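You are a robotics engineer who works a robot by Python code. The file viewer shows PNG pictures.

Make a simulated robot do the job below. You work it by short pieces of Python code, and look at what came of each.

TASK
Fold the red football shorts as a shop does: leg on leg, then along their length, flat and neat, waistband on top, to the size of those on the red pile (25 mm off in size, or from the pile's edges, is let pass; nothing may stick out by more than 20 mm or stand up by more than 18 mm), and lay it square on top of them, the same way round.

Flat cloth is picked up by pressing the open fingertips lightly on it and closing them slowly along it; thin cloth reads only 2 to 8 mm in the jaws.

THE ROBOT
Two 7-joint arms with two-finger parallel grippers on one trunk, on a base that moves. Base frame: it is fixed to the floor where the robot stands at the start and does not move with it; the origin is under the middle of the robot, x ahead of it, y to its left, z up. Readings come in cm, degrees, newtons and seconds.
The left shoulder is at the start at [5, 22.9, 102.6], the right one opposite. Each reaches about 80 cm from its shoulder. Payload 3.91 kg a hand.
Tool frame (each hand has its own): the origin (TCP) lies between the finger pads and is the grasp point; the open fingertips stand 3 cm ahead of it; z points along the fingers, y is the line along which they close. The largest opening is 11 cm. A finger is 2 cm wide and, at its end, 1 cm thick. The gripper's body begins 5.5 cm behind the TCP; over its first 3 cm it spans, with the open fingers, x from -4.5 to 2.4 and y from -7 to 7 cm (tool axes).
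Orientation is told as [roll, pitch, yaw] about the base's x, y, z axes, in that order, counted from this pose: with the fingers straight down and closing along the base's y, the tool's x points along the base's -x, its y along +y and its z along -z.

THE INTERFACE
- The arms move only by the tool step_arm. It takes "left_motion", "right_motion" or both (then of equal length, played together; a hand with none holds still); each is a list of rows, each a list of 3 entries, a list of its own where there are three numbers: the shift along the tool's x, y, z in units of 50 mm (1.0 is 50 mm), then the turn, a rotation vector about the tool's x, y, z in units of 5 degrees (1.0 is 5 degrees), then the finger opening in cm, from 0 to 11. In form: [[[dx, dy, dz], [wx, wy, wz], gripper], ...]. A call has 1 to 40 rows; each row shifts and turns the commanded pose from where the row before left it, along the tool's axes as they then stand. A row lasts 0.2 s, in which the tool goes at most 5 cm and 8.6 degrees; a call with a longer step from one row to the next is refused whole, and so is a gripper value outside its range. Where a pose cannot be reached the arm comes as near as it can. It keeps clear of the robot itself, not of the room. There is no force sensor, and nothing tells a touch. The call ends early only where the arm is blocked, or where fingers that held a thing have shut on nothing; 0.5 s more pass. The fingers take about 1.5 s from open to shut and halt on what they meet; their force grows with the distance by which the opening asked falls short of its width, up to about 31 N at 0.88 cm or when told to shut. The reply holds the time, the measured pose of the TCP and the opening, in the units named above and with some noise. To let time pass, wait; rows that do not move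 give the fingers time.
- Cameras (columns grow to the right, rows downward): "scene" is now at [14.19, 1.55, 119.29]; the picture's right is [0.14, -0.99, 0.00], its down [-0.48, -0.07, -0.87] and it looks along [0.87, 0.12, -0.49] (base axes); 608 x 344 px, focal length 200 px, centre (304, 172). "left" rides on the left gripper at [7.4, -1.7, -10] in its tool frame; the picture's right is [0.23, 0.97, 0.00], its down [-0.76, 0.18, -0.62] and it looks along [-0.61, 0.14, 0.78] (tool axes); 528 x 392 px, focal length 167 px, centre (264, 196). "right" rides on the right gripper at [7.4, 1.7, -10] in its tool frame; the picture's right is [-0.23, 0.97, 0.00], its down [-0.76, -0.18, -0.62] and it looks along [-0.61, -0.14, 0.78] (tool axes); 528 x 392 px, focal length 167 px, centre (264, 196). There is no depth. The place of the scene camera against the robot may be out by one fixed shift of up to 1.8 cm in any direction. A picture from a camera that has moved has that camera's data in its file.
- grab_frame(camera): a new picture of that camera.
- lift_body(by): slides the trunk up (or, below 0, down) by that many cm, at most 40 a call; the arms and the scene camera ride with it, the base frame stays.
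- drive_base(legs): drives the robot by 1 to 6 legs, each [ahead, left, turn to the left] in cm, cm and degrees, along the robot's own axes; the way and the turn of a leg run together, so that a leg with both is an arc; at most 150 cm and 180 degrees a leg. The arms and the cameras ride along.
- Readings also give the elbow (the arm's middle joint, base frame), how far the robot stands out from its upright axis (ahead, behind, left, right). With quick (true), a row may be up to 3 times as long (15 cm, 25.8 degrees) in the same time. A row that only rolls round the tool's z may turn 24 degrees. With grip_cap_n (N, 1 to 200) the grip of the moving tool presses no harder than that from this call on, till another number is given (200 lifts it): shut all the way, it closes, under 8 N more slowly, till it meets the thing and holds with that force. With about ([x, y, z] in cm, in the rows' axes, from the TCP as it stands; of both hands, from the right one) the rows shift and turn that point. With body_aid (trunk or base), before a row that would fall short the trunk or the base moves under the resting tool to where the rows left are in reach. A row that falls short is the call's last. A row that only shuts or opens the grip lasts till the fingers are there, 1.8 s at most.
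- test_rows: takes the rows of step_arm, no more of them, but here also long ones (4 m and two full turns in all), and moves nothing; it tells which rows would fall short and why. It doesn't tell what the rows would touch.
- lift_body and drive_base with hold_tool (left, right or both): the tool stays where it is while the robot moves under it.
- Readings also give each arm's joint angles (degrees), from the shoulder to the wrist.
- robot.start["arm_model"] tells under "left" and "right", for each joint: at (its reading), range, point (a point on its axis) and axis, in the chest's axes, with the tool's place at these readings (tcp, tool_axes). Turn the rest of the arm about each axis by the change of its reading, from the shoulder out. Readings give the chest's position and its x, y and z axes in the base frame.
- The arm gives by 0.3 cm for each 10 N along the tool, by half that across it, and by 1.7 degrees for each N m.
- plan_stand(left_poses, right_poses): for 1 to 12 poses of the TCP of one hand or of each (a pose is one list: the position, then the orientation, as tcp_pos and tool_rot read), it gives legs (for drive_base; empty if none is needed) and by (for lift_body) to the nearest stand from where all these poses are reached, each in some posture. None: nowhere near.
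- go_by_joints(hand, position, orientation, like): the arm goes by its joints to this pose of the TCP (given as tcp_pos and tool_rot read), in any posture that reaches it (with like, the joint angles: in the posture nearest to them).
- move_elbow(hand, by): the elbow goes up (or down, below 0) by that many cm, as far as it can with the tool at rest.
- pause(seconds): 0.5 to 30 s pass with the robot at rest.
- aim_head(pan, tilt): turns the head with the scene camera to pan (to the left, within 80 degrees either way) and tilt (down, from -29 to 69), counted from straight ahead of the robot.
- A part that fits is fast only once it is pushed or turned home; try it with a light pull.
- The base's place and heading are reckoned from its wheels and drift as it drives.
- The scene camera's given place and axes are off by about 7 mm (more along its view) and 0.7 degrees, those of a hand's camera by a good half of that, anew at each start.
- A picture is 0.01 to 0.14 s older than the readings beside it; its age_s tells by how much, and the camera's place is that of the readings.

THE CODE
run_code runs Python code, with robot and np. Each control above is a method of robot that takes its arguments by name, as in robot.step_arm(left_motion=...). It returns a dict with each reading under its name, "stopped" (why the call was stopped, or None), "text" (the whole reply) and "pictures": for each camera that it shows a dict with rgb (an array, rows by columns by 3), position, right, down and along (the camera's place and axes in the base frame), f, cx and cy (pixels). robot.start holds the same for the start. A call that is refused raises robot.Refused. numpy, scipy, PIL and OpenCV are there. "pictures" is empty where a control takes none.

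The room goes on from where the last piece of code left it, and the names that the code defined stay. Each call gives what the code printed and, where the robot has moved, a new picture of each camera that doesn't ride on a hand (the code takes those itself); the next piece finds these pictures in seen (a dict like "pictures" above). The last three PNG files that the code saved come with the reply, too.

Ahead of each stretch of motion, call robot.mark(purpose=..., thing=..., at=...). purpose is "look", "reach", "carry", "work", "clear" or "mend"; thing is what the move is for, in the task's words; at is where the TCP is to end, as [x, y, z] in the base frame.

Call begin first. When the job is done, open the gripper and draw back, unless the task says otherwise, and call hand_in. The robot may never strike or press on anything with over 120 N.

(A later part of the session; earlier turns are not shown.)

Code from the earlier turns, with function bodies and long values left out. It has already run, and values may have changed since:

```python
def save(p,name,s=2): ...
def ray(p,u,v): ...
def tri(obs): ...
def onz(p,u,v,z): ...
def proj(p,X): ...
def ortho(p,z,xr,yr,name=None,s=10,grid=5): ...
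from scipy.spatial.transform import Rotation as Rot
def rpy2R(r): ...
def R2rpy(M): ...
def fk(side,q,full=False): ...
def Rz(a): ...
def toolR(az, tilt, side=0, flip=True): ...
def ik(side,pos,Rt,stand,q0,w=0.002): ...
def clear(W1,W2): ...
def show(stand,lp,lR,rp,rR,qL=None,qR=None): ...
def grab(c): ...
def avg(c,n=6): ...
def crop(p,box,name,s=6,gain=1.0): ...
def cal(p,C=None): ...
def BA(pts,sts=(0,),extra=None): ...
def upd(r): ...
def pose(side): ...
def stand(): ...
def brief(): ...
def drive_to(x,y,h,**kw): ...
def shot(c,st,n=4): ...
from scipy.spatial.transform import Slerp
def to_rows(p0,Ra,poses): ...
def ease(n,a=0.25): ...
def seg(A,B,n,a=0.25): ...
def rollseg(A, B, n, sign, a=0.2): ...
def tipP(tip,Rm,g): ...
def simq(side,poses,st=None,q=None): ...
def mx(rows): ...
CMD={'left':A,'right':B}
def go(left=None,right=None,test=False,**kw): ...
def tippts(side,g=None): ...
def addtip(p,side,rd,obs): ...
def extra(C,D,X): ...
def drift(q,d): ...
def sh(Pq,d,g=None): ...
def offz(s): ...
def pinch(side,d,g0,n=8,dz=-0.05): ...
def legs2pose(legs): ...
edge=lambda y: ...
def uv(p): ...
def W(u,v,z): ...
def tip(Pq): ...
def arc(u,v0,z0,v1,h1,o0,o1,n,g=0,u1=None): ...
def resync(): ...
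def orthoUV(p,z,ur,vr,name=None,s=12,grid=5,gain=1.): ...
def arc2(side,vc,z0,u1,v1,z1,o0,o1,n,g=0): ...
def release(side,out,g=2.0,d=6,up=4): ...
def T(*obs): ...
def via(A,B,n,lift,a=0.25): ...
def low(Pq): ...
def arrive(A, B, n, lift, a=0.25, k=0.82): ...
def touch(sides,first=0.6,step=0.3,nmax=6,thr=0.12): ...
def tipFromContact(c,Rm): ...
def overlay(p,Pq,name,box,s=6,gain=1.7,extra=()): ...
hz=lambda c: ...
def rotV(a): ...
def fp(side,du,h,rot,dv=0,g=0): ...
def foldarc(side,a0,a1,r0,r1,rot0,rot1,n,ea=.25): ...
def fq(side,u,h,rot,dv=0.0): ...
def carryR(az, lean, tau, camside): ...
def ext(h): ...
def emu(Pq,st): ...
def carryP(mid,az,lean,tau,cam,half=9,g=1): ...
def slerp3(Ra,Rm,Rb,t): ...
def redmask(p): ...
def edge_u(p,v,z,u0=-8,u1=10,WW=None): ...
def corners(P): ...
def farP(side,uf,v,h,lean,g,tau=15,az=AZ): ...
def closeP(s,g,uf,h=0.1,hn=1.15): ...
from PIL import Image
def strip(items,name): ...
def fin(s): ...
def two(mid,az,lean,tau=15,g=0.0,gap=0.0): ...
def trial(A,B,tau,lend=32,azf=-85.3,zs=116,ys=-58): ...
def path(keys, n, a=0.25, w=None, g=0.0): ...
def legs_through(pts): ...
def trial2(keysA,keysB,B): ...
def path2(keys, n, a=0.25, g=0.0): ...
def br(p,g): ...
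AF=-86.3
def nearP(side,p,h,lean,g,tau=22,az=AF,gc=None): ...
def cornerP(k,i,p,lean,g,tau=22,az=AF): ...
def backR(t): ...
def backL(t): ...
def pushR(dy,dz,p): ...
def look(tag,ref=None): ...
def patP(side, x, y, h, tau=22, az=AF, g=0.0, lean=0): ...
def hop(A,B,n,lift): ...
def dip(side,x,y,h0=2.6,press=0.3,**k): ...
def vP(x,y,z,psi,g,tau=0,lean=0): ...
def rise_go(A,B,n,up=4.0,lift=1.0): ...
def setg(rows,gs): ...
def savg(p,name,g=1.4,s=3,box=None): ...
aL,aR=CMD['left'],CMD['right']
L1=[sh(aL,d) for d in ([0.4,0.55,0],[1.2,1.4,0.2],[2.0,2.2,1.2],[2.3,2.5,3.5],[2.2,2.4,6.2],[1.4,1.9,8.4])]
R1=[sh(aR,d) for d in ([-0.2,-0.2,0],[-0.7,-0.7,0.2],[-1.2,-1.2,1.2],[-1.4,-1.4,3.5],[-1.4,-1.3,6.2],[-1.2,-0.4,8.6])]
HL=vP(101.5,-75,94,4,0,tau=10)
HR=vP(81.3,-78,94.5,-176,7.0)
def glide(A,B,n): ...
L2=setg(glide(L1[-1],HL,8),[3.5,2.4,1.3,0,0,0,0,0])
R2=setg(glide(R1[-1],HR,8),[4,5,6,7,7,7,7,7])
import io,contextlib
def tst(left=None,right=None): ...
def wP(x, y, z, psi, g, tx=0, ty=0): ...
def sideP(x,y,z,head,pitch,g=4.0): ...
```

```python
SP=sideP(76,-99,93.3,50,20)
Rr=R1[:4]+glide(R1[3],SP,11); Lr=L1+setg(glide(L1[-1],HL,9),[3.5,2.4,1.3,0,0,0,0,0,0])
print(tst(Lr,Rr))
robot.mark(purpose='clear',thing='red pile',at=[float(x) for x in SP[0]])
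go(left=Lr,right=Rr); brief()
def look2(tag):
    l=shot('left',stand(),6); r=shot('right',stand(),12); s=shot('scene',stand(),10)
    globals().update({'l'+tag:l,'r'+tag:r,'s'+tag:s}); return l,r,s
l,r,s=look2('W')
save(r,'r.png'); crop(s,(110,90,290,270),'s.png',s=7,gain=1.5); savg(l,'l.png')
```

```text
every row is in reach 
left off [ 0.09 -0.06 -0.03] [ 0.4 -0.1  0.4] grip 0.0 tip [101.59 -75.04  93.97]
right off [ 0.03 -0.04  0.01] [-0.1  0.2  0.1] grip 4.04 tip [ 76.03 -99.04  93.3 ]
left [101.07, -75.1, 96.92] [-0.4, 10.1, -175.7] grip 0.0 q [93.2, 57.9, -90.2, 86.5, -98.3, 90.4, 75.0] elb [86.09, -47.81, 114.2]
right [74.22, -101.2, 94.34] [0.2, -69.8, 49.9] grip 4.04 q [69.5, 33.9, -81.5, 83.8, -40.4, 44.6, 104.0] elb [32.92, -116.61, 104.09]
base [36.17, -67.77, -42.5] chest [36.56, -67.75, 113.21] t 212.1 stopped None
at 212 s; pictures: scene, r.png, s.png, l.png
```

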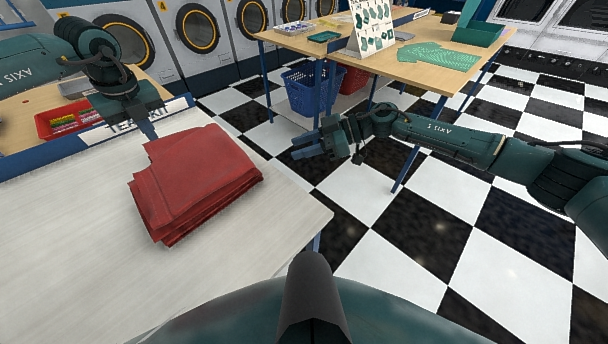

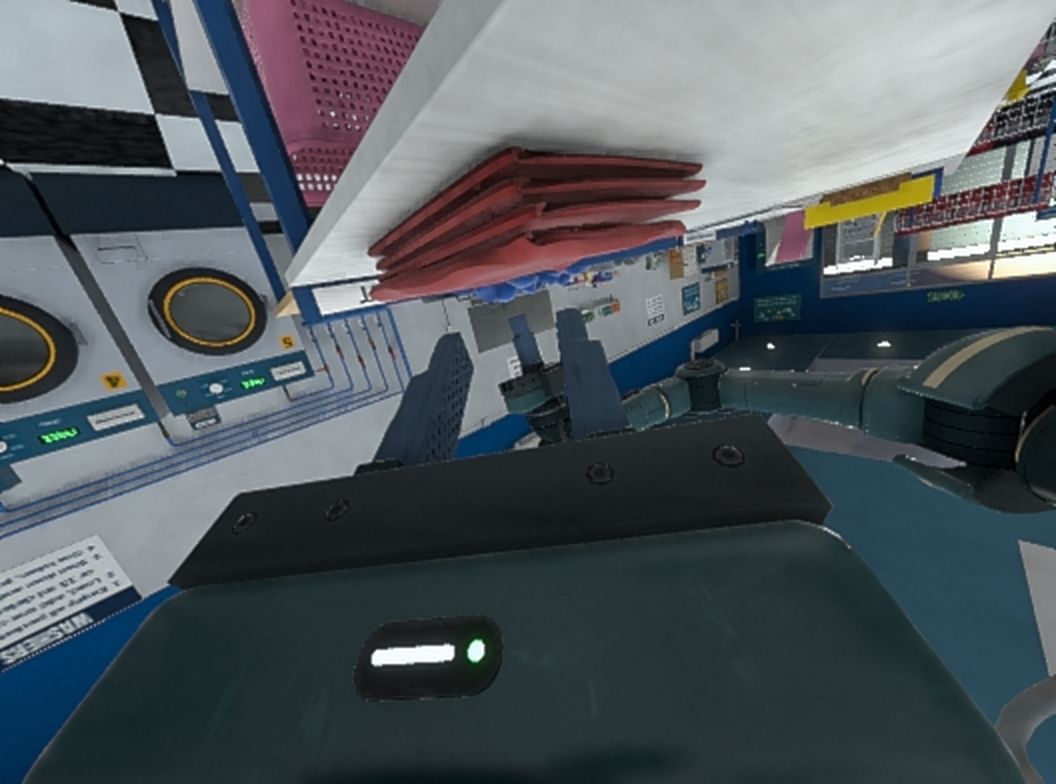

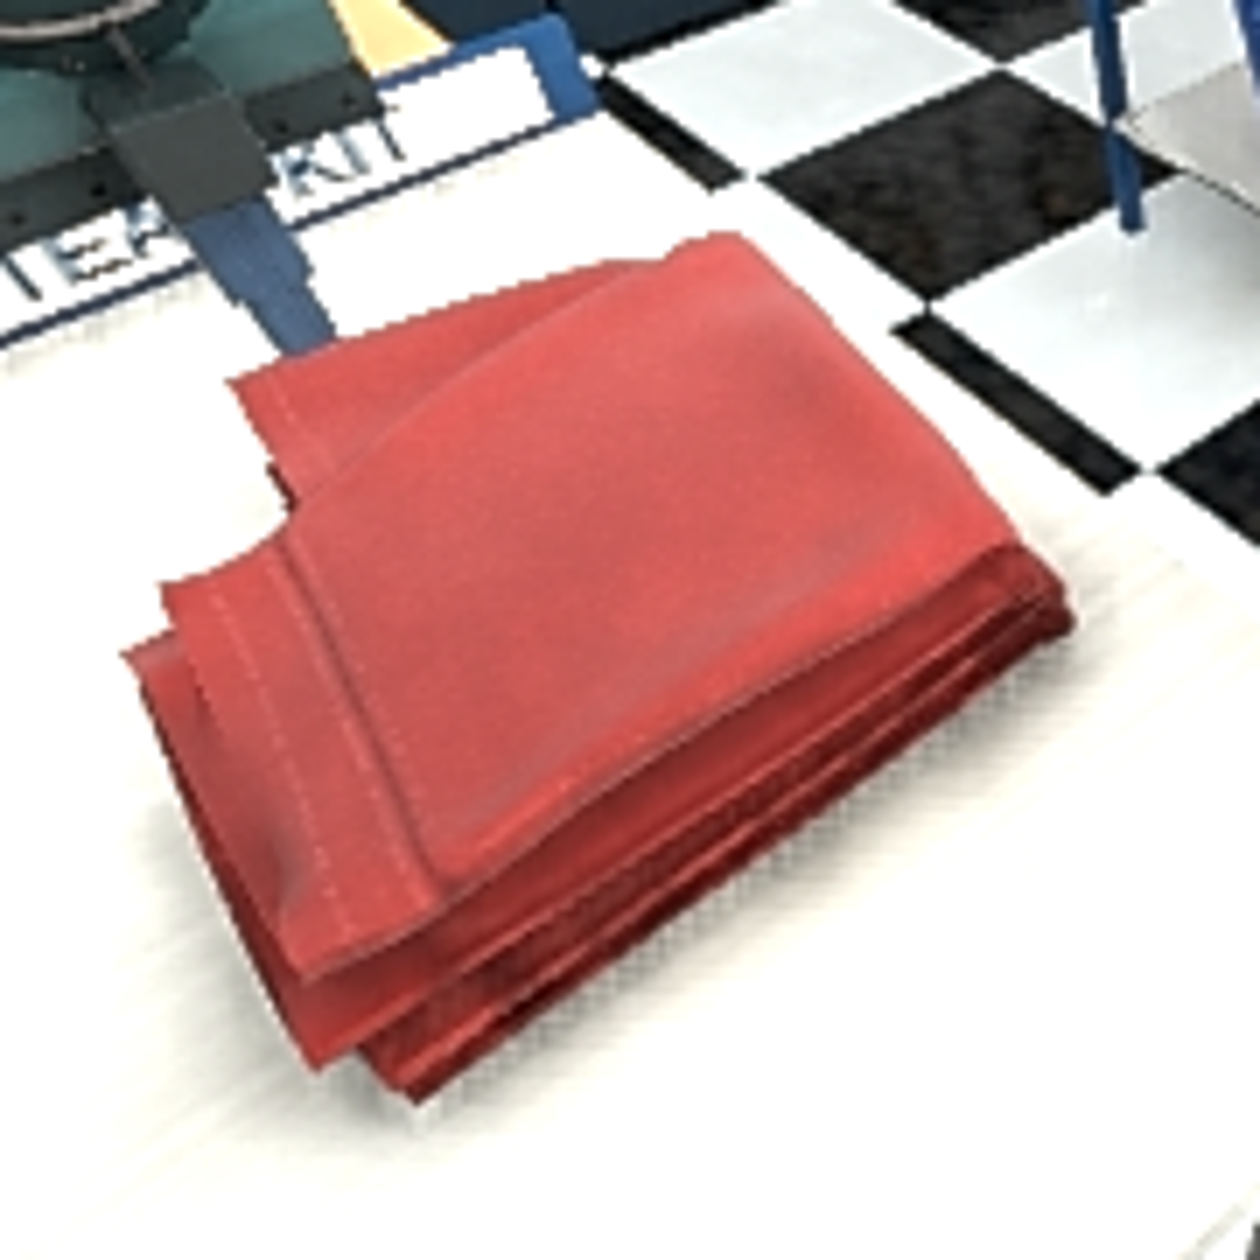

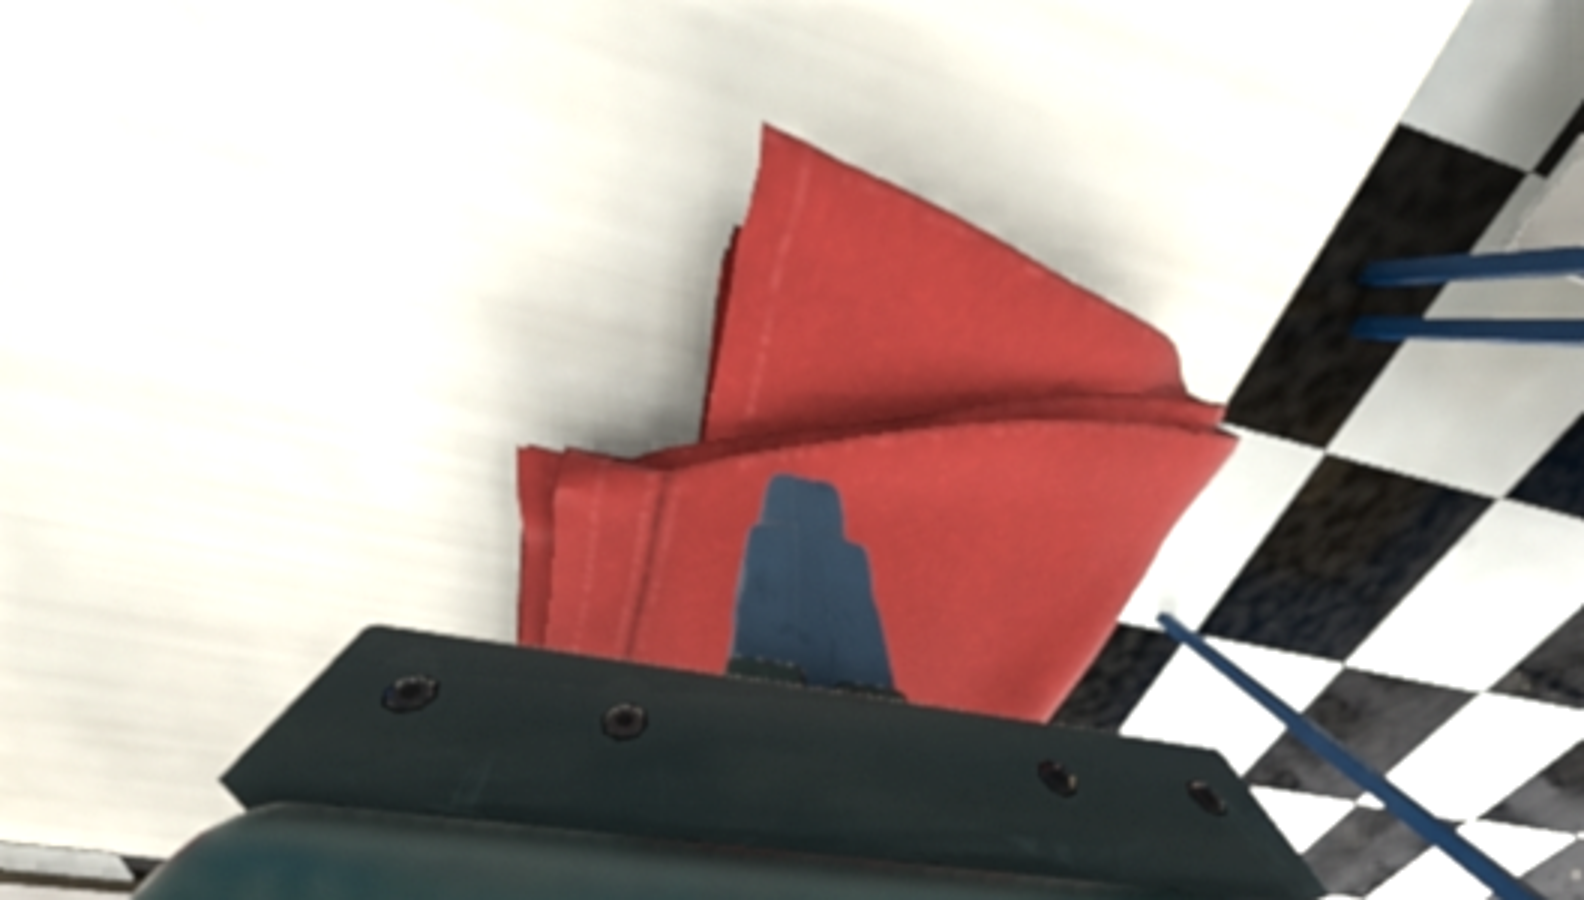

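```python
import cv2
def vplane(p,A,B,zr=(81,93),s=45,gain=2.0,ext=(0,0)):
    q=cal(p); A=np.array(A,float);B=np.array(B,float); Ln=np.linalg.norm(B-A); d=(B-A)/Ln
    t=np.arange(-ext[0],Ln+ext[1],1/s); z=np.arange(zr[1],zr[0],-1/s)
    Z,Tt=np.meshgrid(z,t,indexing='ij'); X=np.stack([A[0]+Tt*d[0],A[1]+Tt*d[1],Z],-1)-q['position']
    w=X@q['along']; u=q['cx']+q['f']*(X@q['right'])/w; v=q['cy']+q['f']*(X@q['down'])/w
    im=cv2.remap(np.clip(p['rgb'].astype('f4')*gain,0,255),(u-0.5).astype('f4'),(v-0.5).astype('f4'),cv2.INTER_CUBIC).clip(0,255).astype('u1').copy()
    o=im.copy()
    for zz in range(zr[0]+1,zr[1]): 
        r_=int((zr[1]-zz)*s); cv2.line(o,(0,r_),(im.shape[1],r_),(0,255,255),1)
    k=0 if abs(d[0])>abs(d[1]) else 1
    im=cv2.addWeighted(im,0.7,o,0.3,0)
    for zz in range(zr[0]+1,zr[1]): cv2.putText(im,str(zz),(2,int((zr[1]-zz)*s)+4),0,0.5,(255,255,0),1)
    for c in range(-120,130,5):
        tt=(c-A[k])/d[k]
        if -ext[0]<=tt<=Ln+ext[1]:
            cc=int((tt+ext[0])*s); cv2.line(im,(cc,0),(cc,14),(255,255,0),1); cv2.putText(im,str(c),(cc+2,26),0,0.5,(255,255,0),1)
    return im
def sides(p,name='v.png'):
    a=vplane(p,(79.2,-64),(81.2,-91),ext=(3,3)); b=vplane(p,(81.2,-90.8),(109,-90.8),ext=(3,3))
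    w=min(a.shape[1],b.shape[1]); Image.fromarray(np.vstack([a[:,:w],b[:,:w]])).save(name)
sides(rW)
im=Image.fromarray(np.clip(rW['rgb'].astype(float)*2.0,0,255).astype('u1')).crop((170,55,370,170)).resize((1800,1035),Image.BICUBIC).rotate(180-11); im.save('r.png')
strip([lambda n:ortho(br(sW,1.6),87.5,(72,117),(-100,-57),n,s=18),lambda n:ortho(br(lW,1.5),87.5,(72,117),(-100,-57),n,s=18)],'o.png')
```

```text
at 212 s; pictures: v.png, r.png, o.png
```

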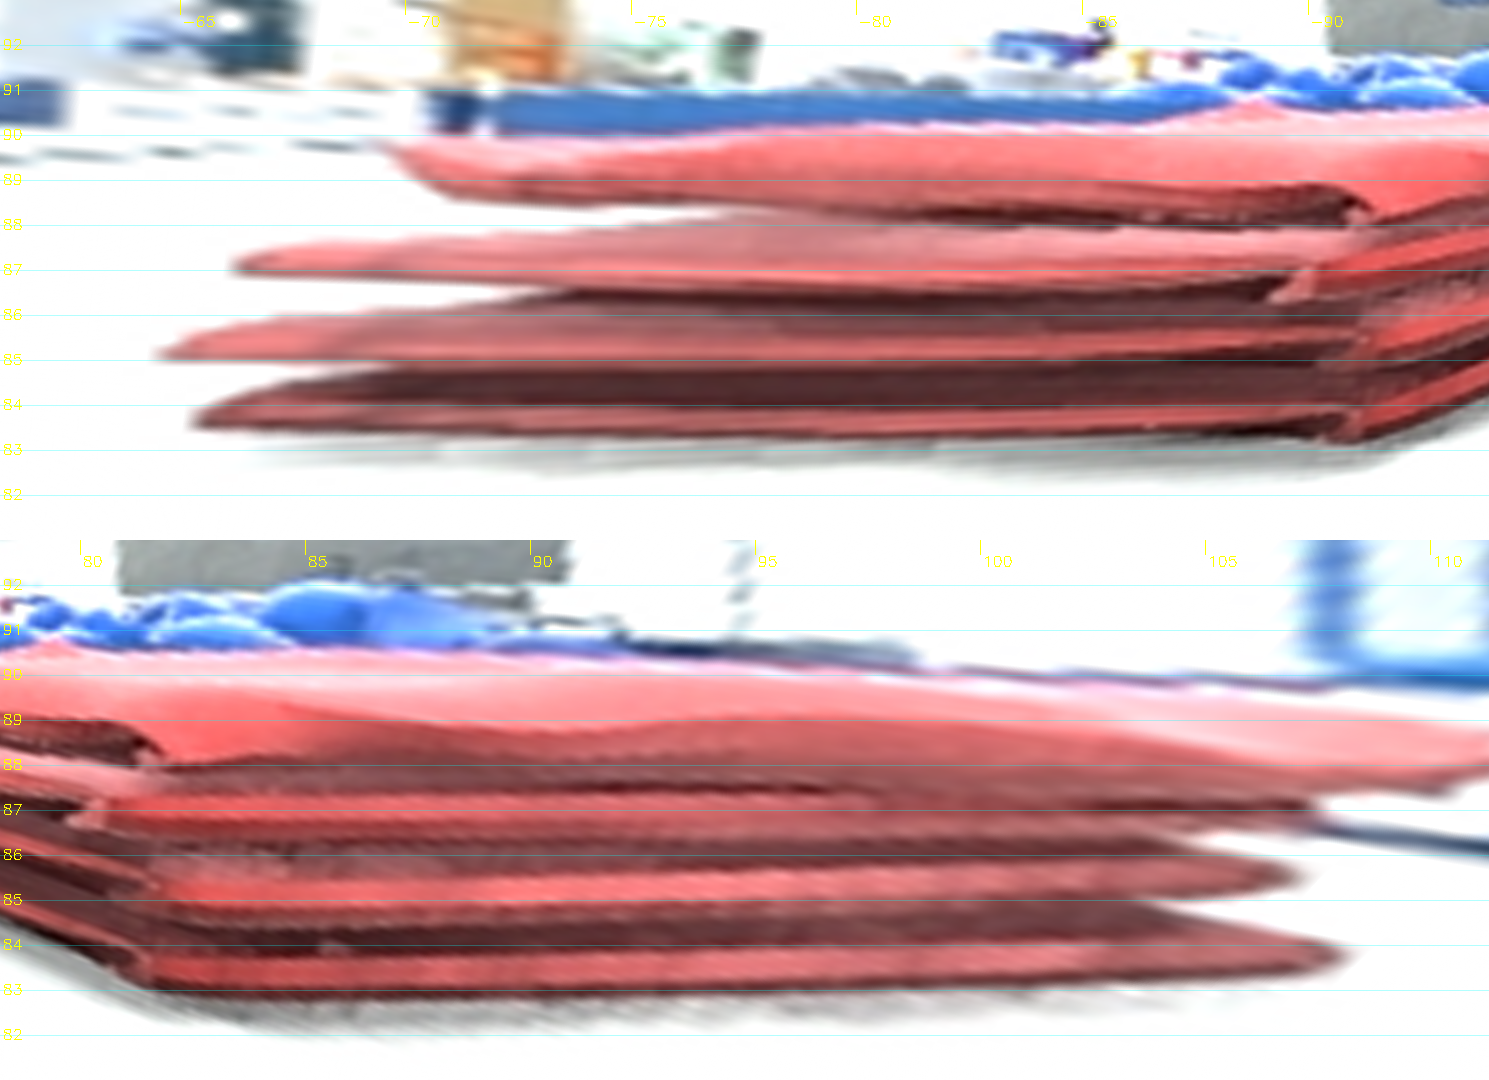

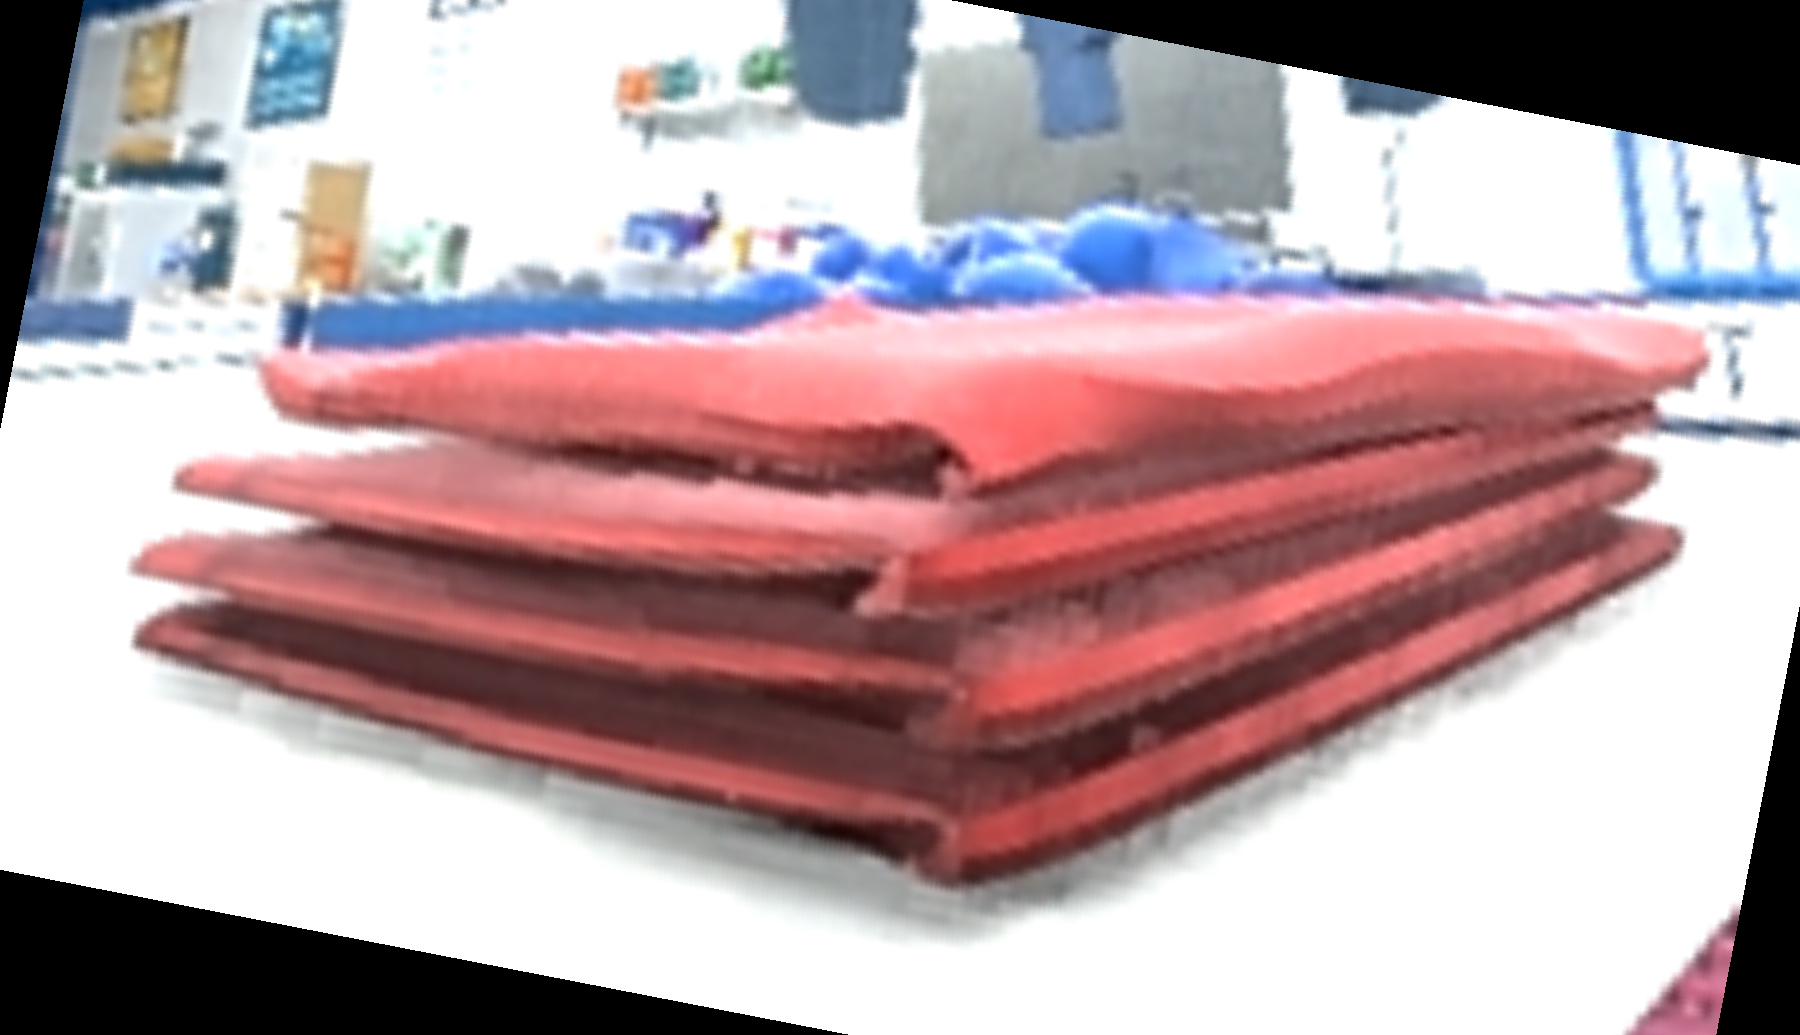

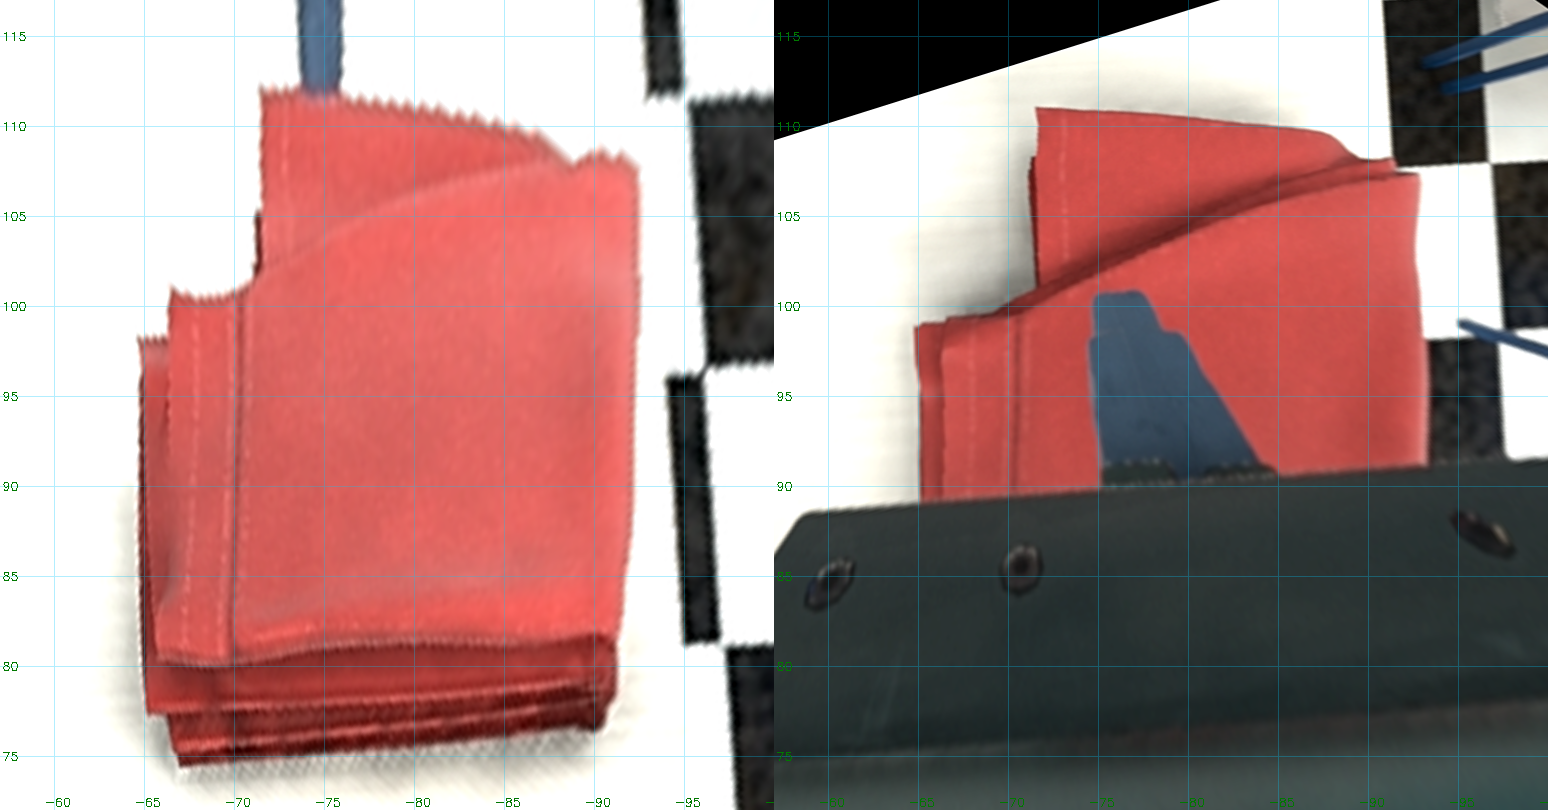

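```python
def vp2px(p,A,B,col,row,ext=3,s=45,z1=93):
    A=np.array(A,float);B=np.array(B,float); d=(B-A)/np.linalg.norm(B-A); xy=A+(col/s-ext)*d
    return np.array(proj(cal(p),[xy[0],xy[1],z1-row/s]))
NEAR=((79.2,-64),(81.2,-91)); FOLD=((81.2,-90.8),(109,-90.8))
def ob(p,uvp): return (cal(p),float(uvp[0]),float(uvp[1]))
S7=lambda u,v:(110+u/7,90+v/7)
print('slab1 NL',tri([ob(sW,S7(318,1070)),ob(rW,vp2px(rW,*NEAR,232,266))]))
print('slab3 NL',tri([ob(sW,S7(417,1103)),ob(rW,vp2px(rW,*NEAR,190,425))]))
print('slab3 NR',tri([ob(sW,S7(1075,622)),ob(rW,vp2px(rW,*NEAR,1355,432))]))
print('band centre',tri([ob(sW,S7(305,980)),ob(rW,vp2px(rW,*NEAR,385,148))]))
print('band top S+R',tri([ob(sW,S7(161,584)),ob(rW,vp2px(rW,*NEAR,1262,98))]))
print('band top S+L',tri([ob(sW,S7(161,584)),ob(lW,(556/3,487/3))]), tri([ob(sW,S7(161,584)),ob(lW,(567/3,450/3))]))
print('band low S+L',tri([ob(sW,S7(120,654)),ob(lW,(567/3,450/3))]), tri([ob(sW,S7(120,654)),ob(lW,(518/3,447/3))]))
print('hem S+L',tri([ob(sW,S7(226,382)),ob(lW,(764/3,122/3))]))
print('fold far S+L',tri([ob(sW,S7(738,233)),ob(lW,(1238/3,437/3))]))
print(cal(rW)['position'],cal(lW)['position'],cal(sW)['position'])
crop(lW,(160,125,260,220),'l.png',s=12,gain=1.7)
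crop(sW,(120,135,180,235),'s.png',s=12,gain=1.7)
```

```text
slab1 NL (array([ 79.09, -65.01,  86.56]), [0.77, 0.77])
slab3 NL (array([ 78.43, -66.02,  83.33]), [0.68, 0.68])
slab3 NR (array([ 80.03, -92.01,  83.69]), [0.26, 0.26])
band centre (array([ 80.14, -66.31,  89.12]), [0.82, 0.82])
band top S+R (array([ 98.31, -67.4 ,  90.17]), [0.75, 0.75])
band top S+L (array([ 98.4 , -66.94,  89.31]), [0.02, 0.02]) (array([ 99.6 , -66.83,  88.43]), [0.08, 0.08])
band low S+L (array([ 98.92, -65.36,  86.69]), [0.96, 0.96]) (array([ 98.73, -64.55,  87.11]), [0.06, 0.06])
hem S+L (array([110.94, -71.52,  88.12]), [0.05, 0.05])
fold far S+L (array([107.37, -92.4 ,  87.68]), [0.08, 0.08])
[  64.77109048 -108.52458693   90.94727653] [106.25157958 -73.10262937 107.84847172] [ 45.70341173 -76.33047975 126.20133405]
at 212 s; pictures: l.png, s.png
```

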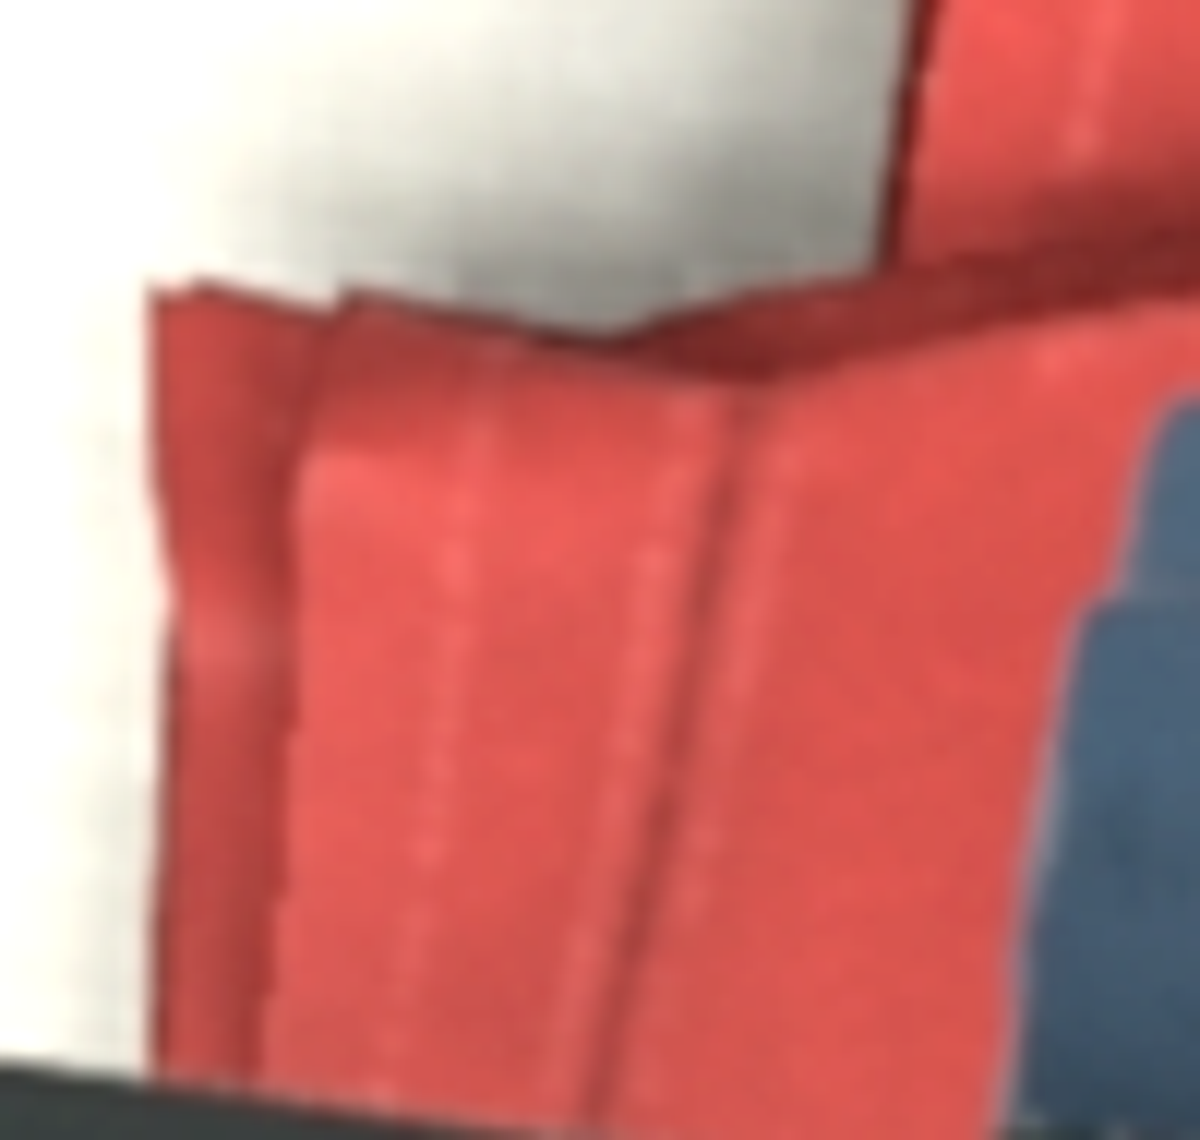

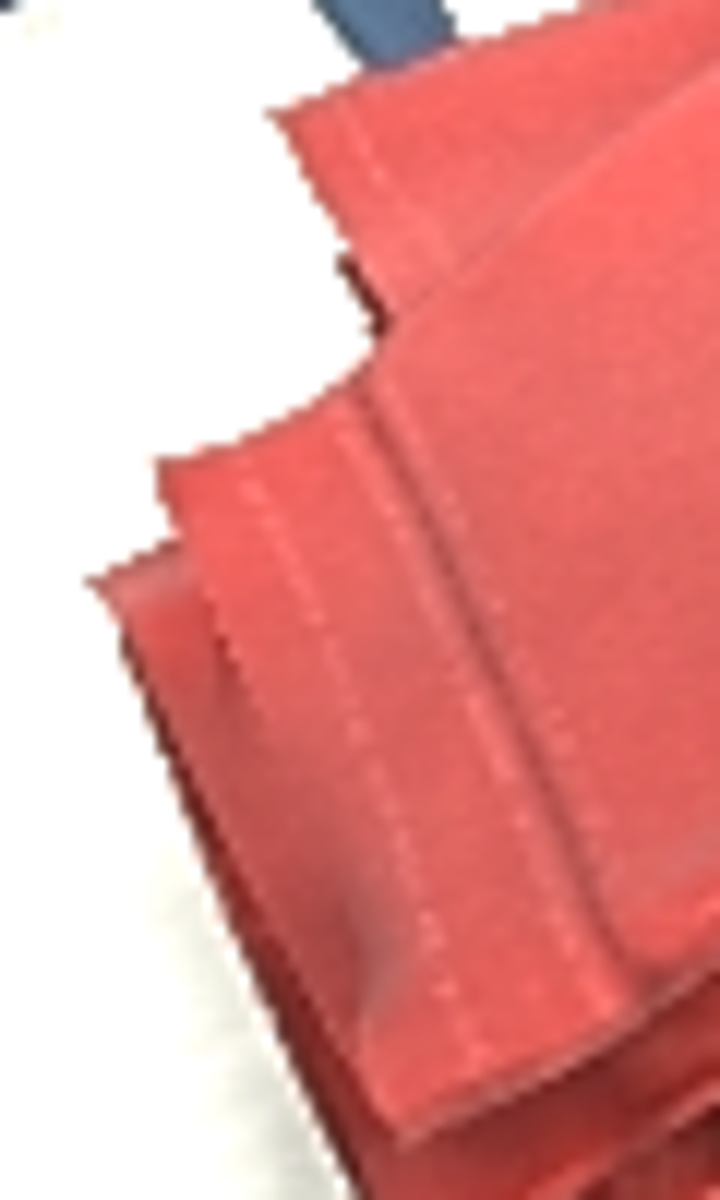

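```python
def pL(x,y,h,tau=10,az=AF,g=0.0): return patP('left',x,y,h,tau=tau,az=az,g=g)
A=pL(99.2,-74.6,1.0)
Lr=seg(CMD['left'],A,4,0.3)+[pL(99.2,-74.6,h) for h in (0.3,-0.05,-0.14)]+[pL(99.2-0.3*t,-74.6+1.25*t,-0.14) for t in ease(5,0.3)]
print(tst(Lr))
robot.mark(purpose='work',thing='red football shorts (centre them on the pile)',at=[float(x) for x in Lr[-1][0]])
go(left=Lr); 
l,r,s=look2('X')
sides(r)
strip([lambda n:ortho(br(sX,1.6),87.0,(72,117),(-100,-57),n,s=18),lambda n:ortho(br(sW,1.6),87.0,(72,117),(-100,-57),n,s=18)],'o.png'); savg(l,'l.png')
```

```text
every row is in reach 
left off [ 0.05 -0.29  0.31] [-0.1 -0.2  0.1] grip 0.0 tip [ 99.94 -73.58  87.55]
at 217 s; pictures: scene, v.png, o.png, l.png
```

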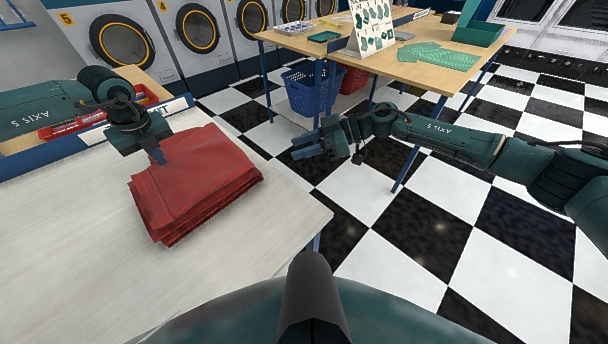

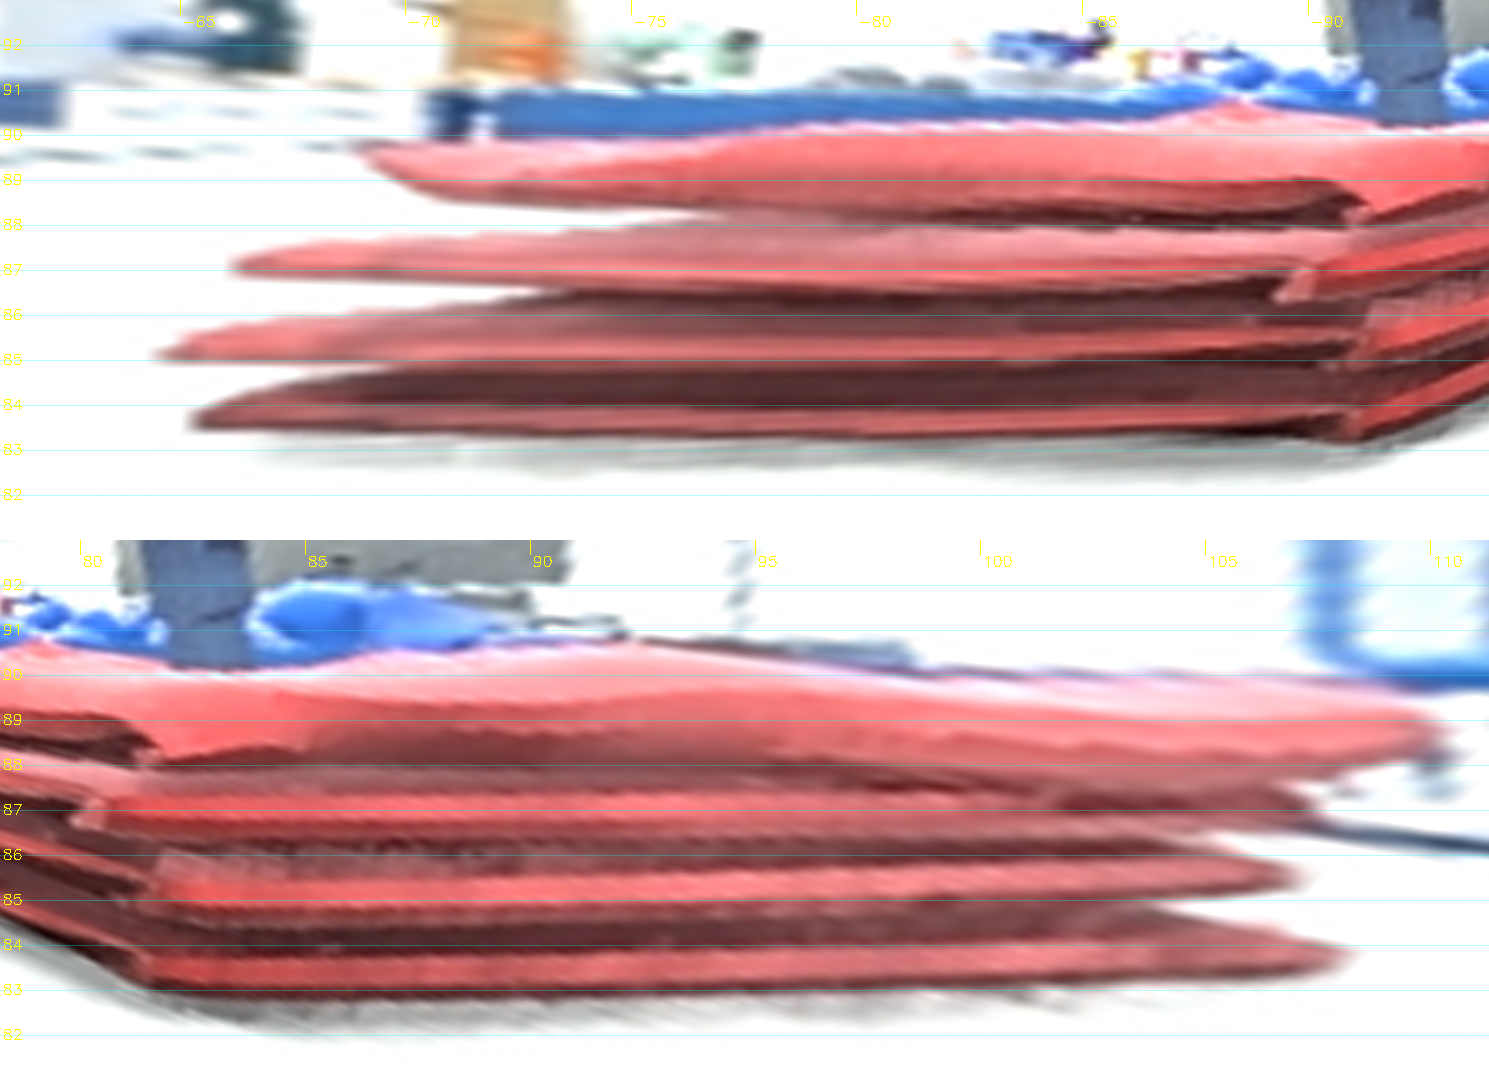

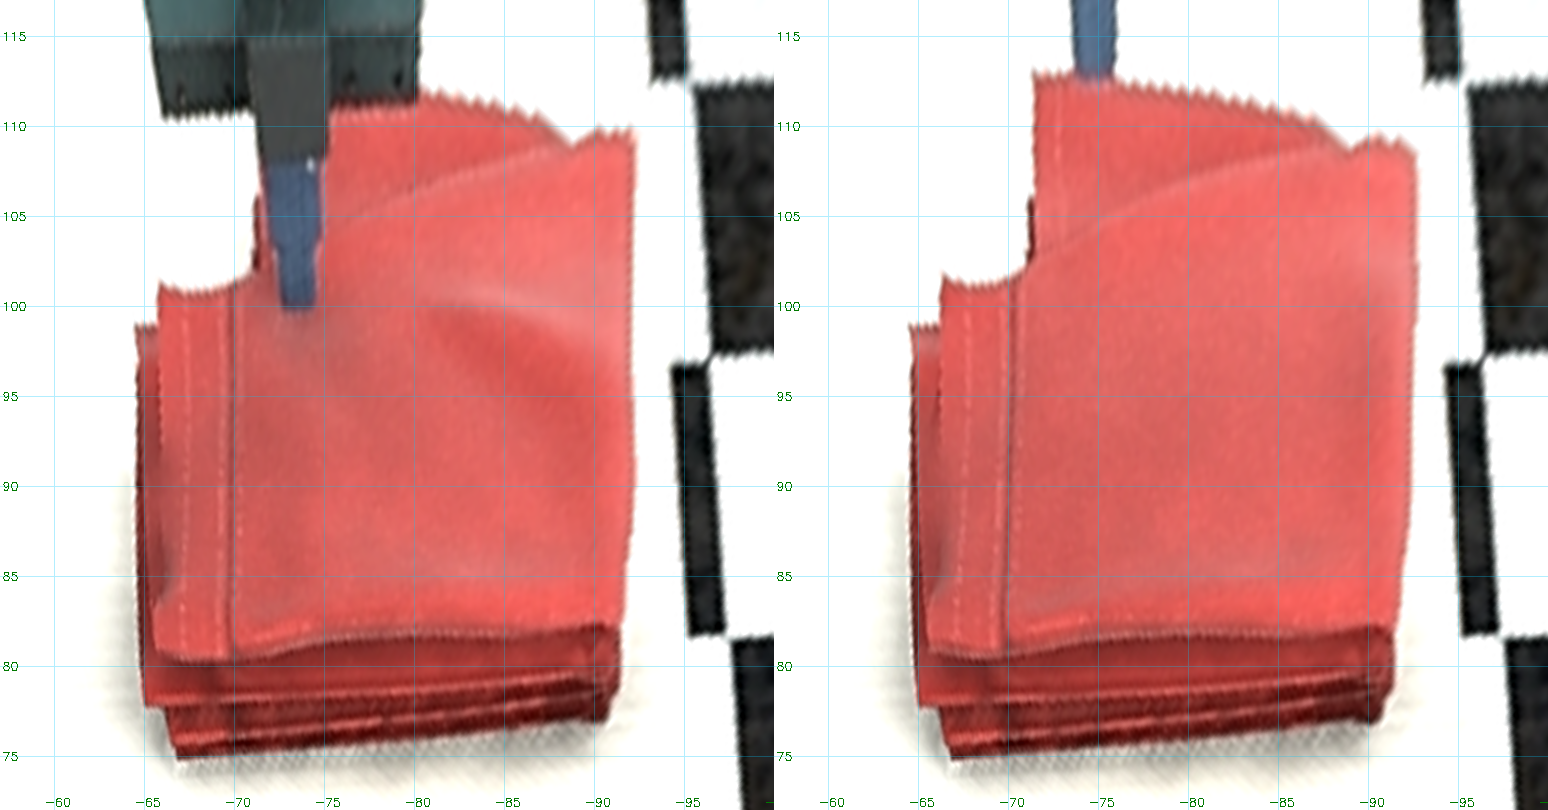

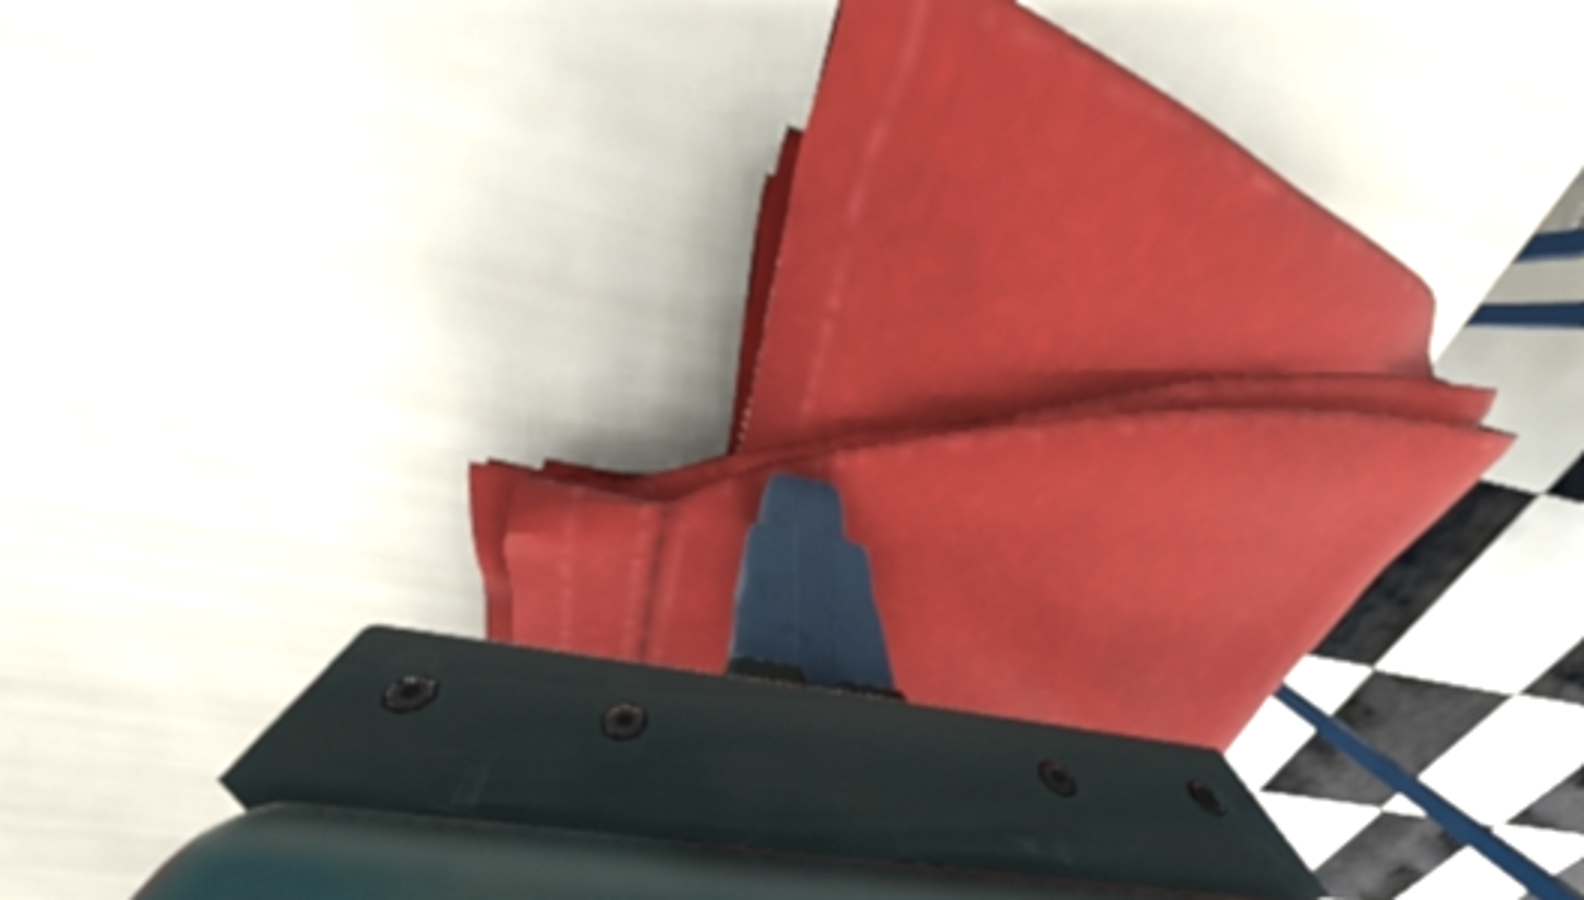

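```python
a0=CMD['left']
up=[sh(a0,[0,-0.25,0.25]),sh(a0,[0,-0.25,1.4])]
B=pL(97.7,-66.9,3.2,tau=2)
Lr=up+hop(up[-1],B,5,1.2)+[pL(97.7,-66.9,h,tau=2) for h in (1.7,0.4,-0.3,-0.65,-0.7,-0.7,-0.7)]
print(tst(Lr),[round(min(c[:,2].min() for c in corners(P).values()),1) for P in Lr],[tip(P).round(1)[1] for P in Lr])
robot.mark(purpose='work',thing='waistband of the red football shorts (press it flat)',at=[float(x) for x in Lr[-1][0]])
go(left=Lr); print(offz('left'))
l,r,s=look2('Y'); savg(l,'l.png')
go(left=[pL(97.7,-66.9,h,tau=2) for h in (-0.2,1.2,3.0,4.2,4.6)])
l,r,s=look2('Z')
sides(r); 
strip([lambda n:crop(sY,(120,125,200,255),n,s=8,gain=1.7),lambda n:crop(sZ,(120,125,200,255),n,s=8,gain=1.7)],'s.png')
```

```text
every row is in reach  [np.float64(87.3), np.float64(88.5), np.float64(89.0), np.float64(90.2), np.float64(90.9), np.float64(90.6), np.float64(90.4), np.float64(88.9), np.float64(87.6), np.float64(86.9), np.float64(86.6), np.float64(86.5), np.float64(86.5), np.float64(86.5)] [np.float64(-73.5), np.float64(-73.5), np.float64(-73.0), np.float64(-71.4), np.float64(-69.0), np.float64(-67.4), np.float64(-66.8), np.float64(-66.8), np.float64(-66.8), np.float64(-66.8), np.float64(-66.8), np.float64(-66.8), np.float64(-66.8), np.float64(-66.8)]
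left off [ 0.01 -0.08  0.57] [ 0.  -0.1  0.2] grip 0.0 tip [ 98.71 -66.91  87.1 ]
0.5669280222402051
left off [ 0.04 -0.07  0.06] [ 0.2 -0.1  0.2] grip 0.0 tip [ 98.74 -66.89  91.89]
at 223 s; pictures: scene, l.png, v.png, s.png
```

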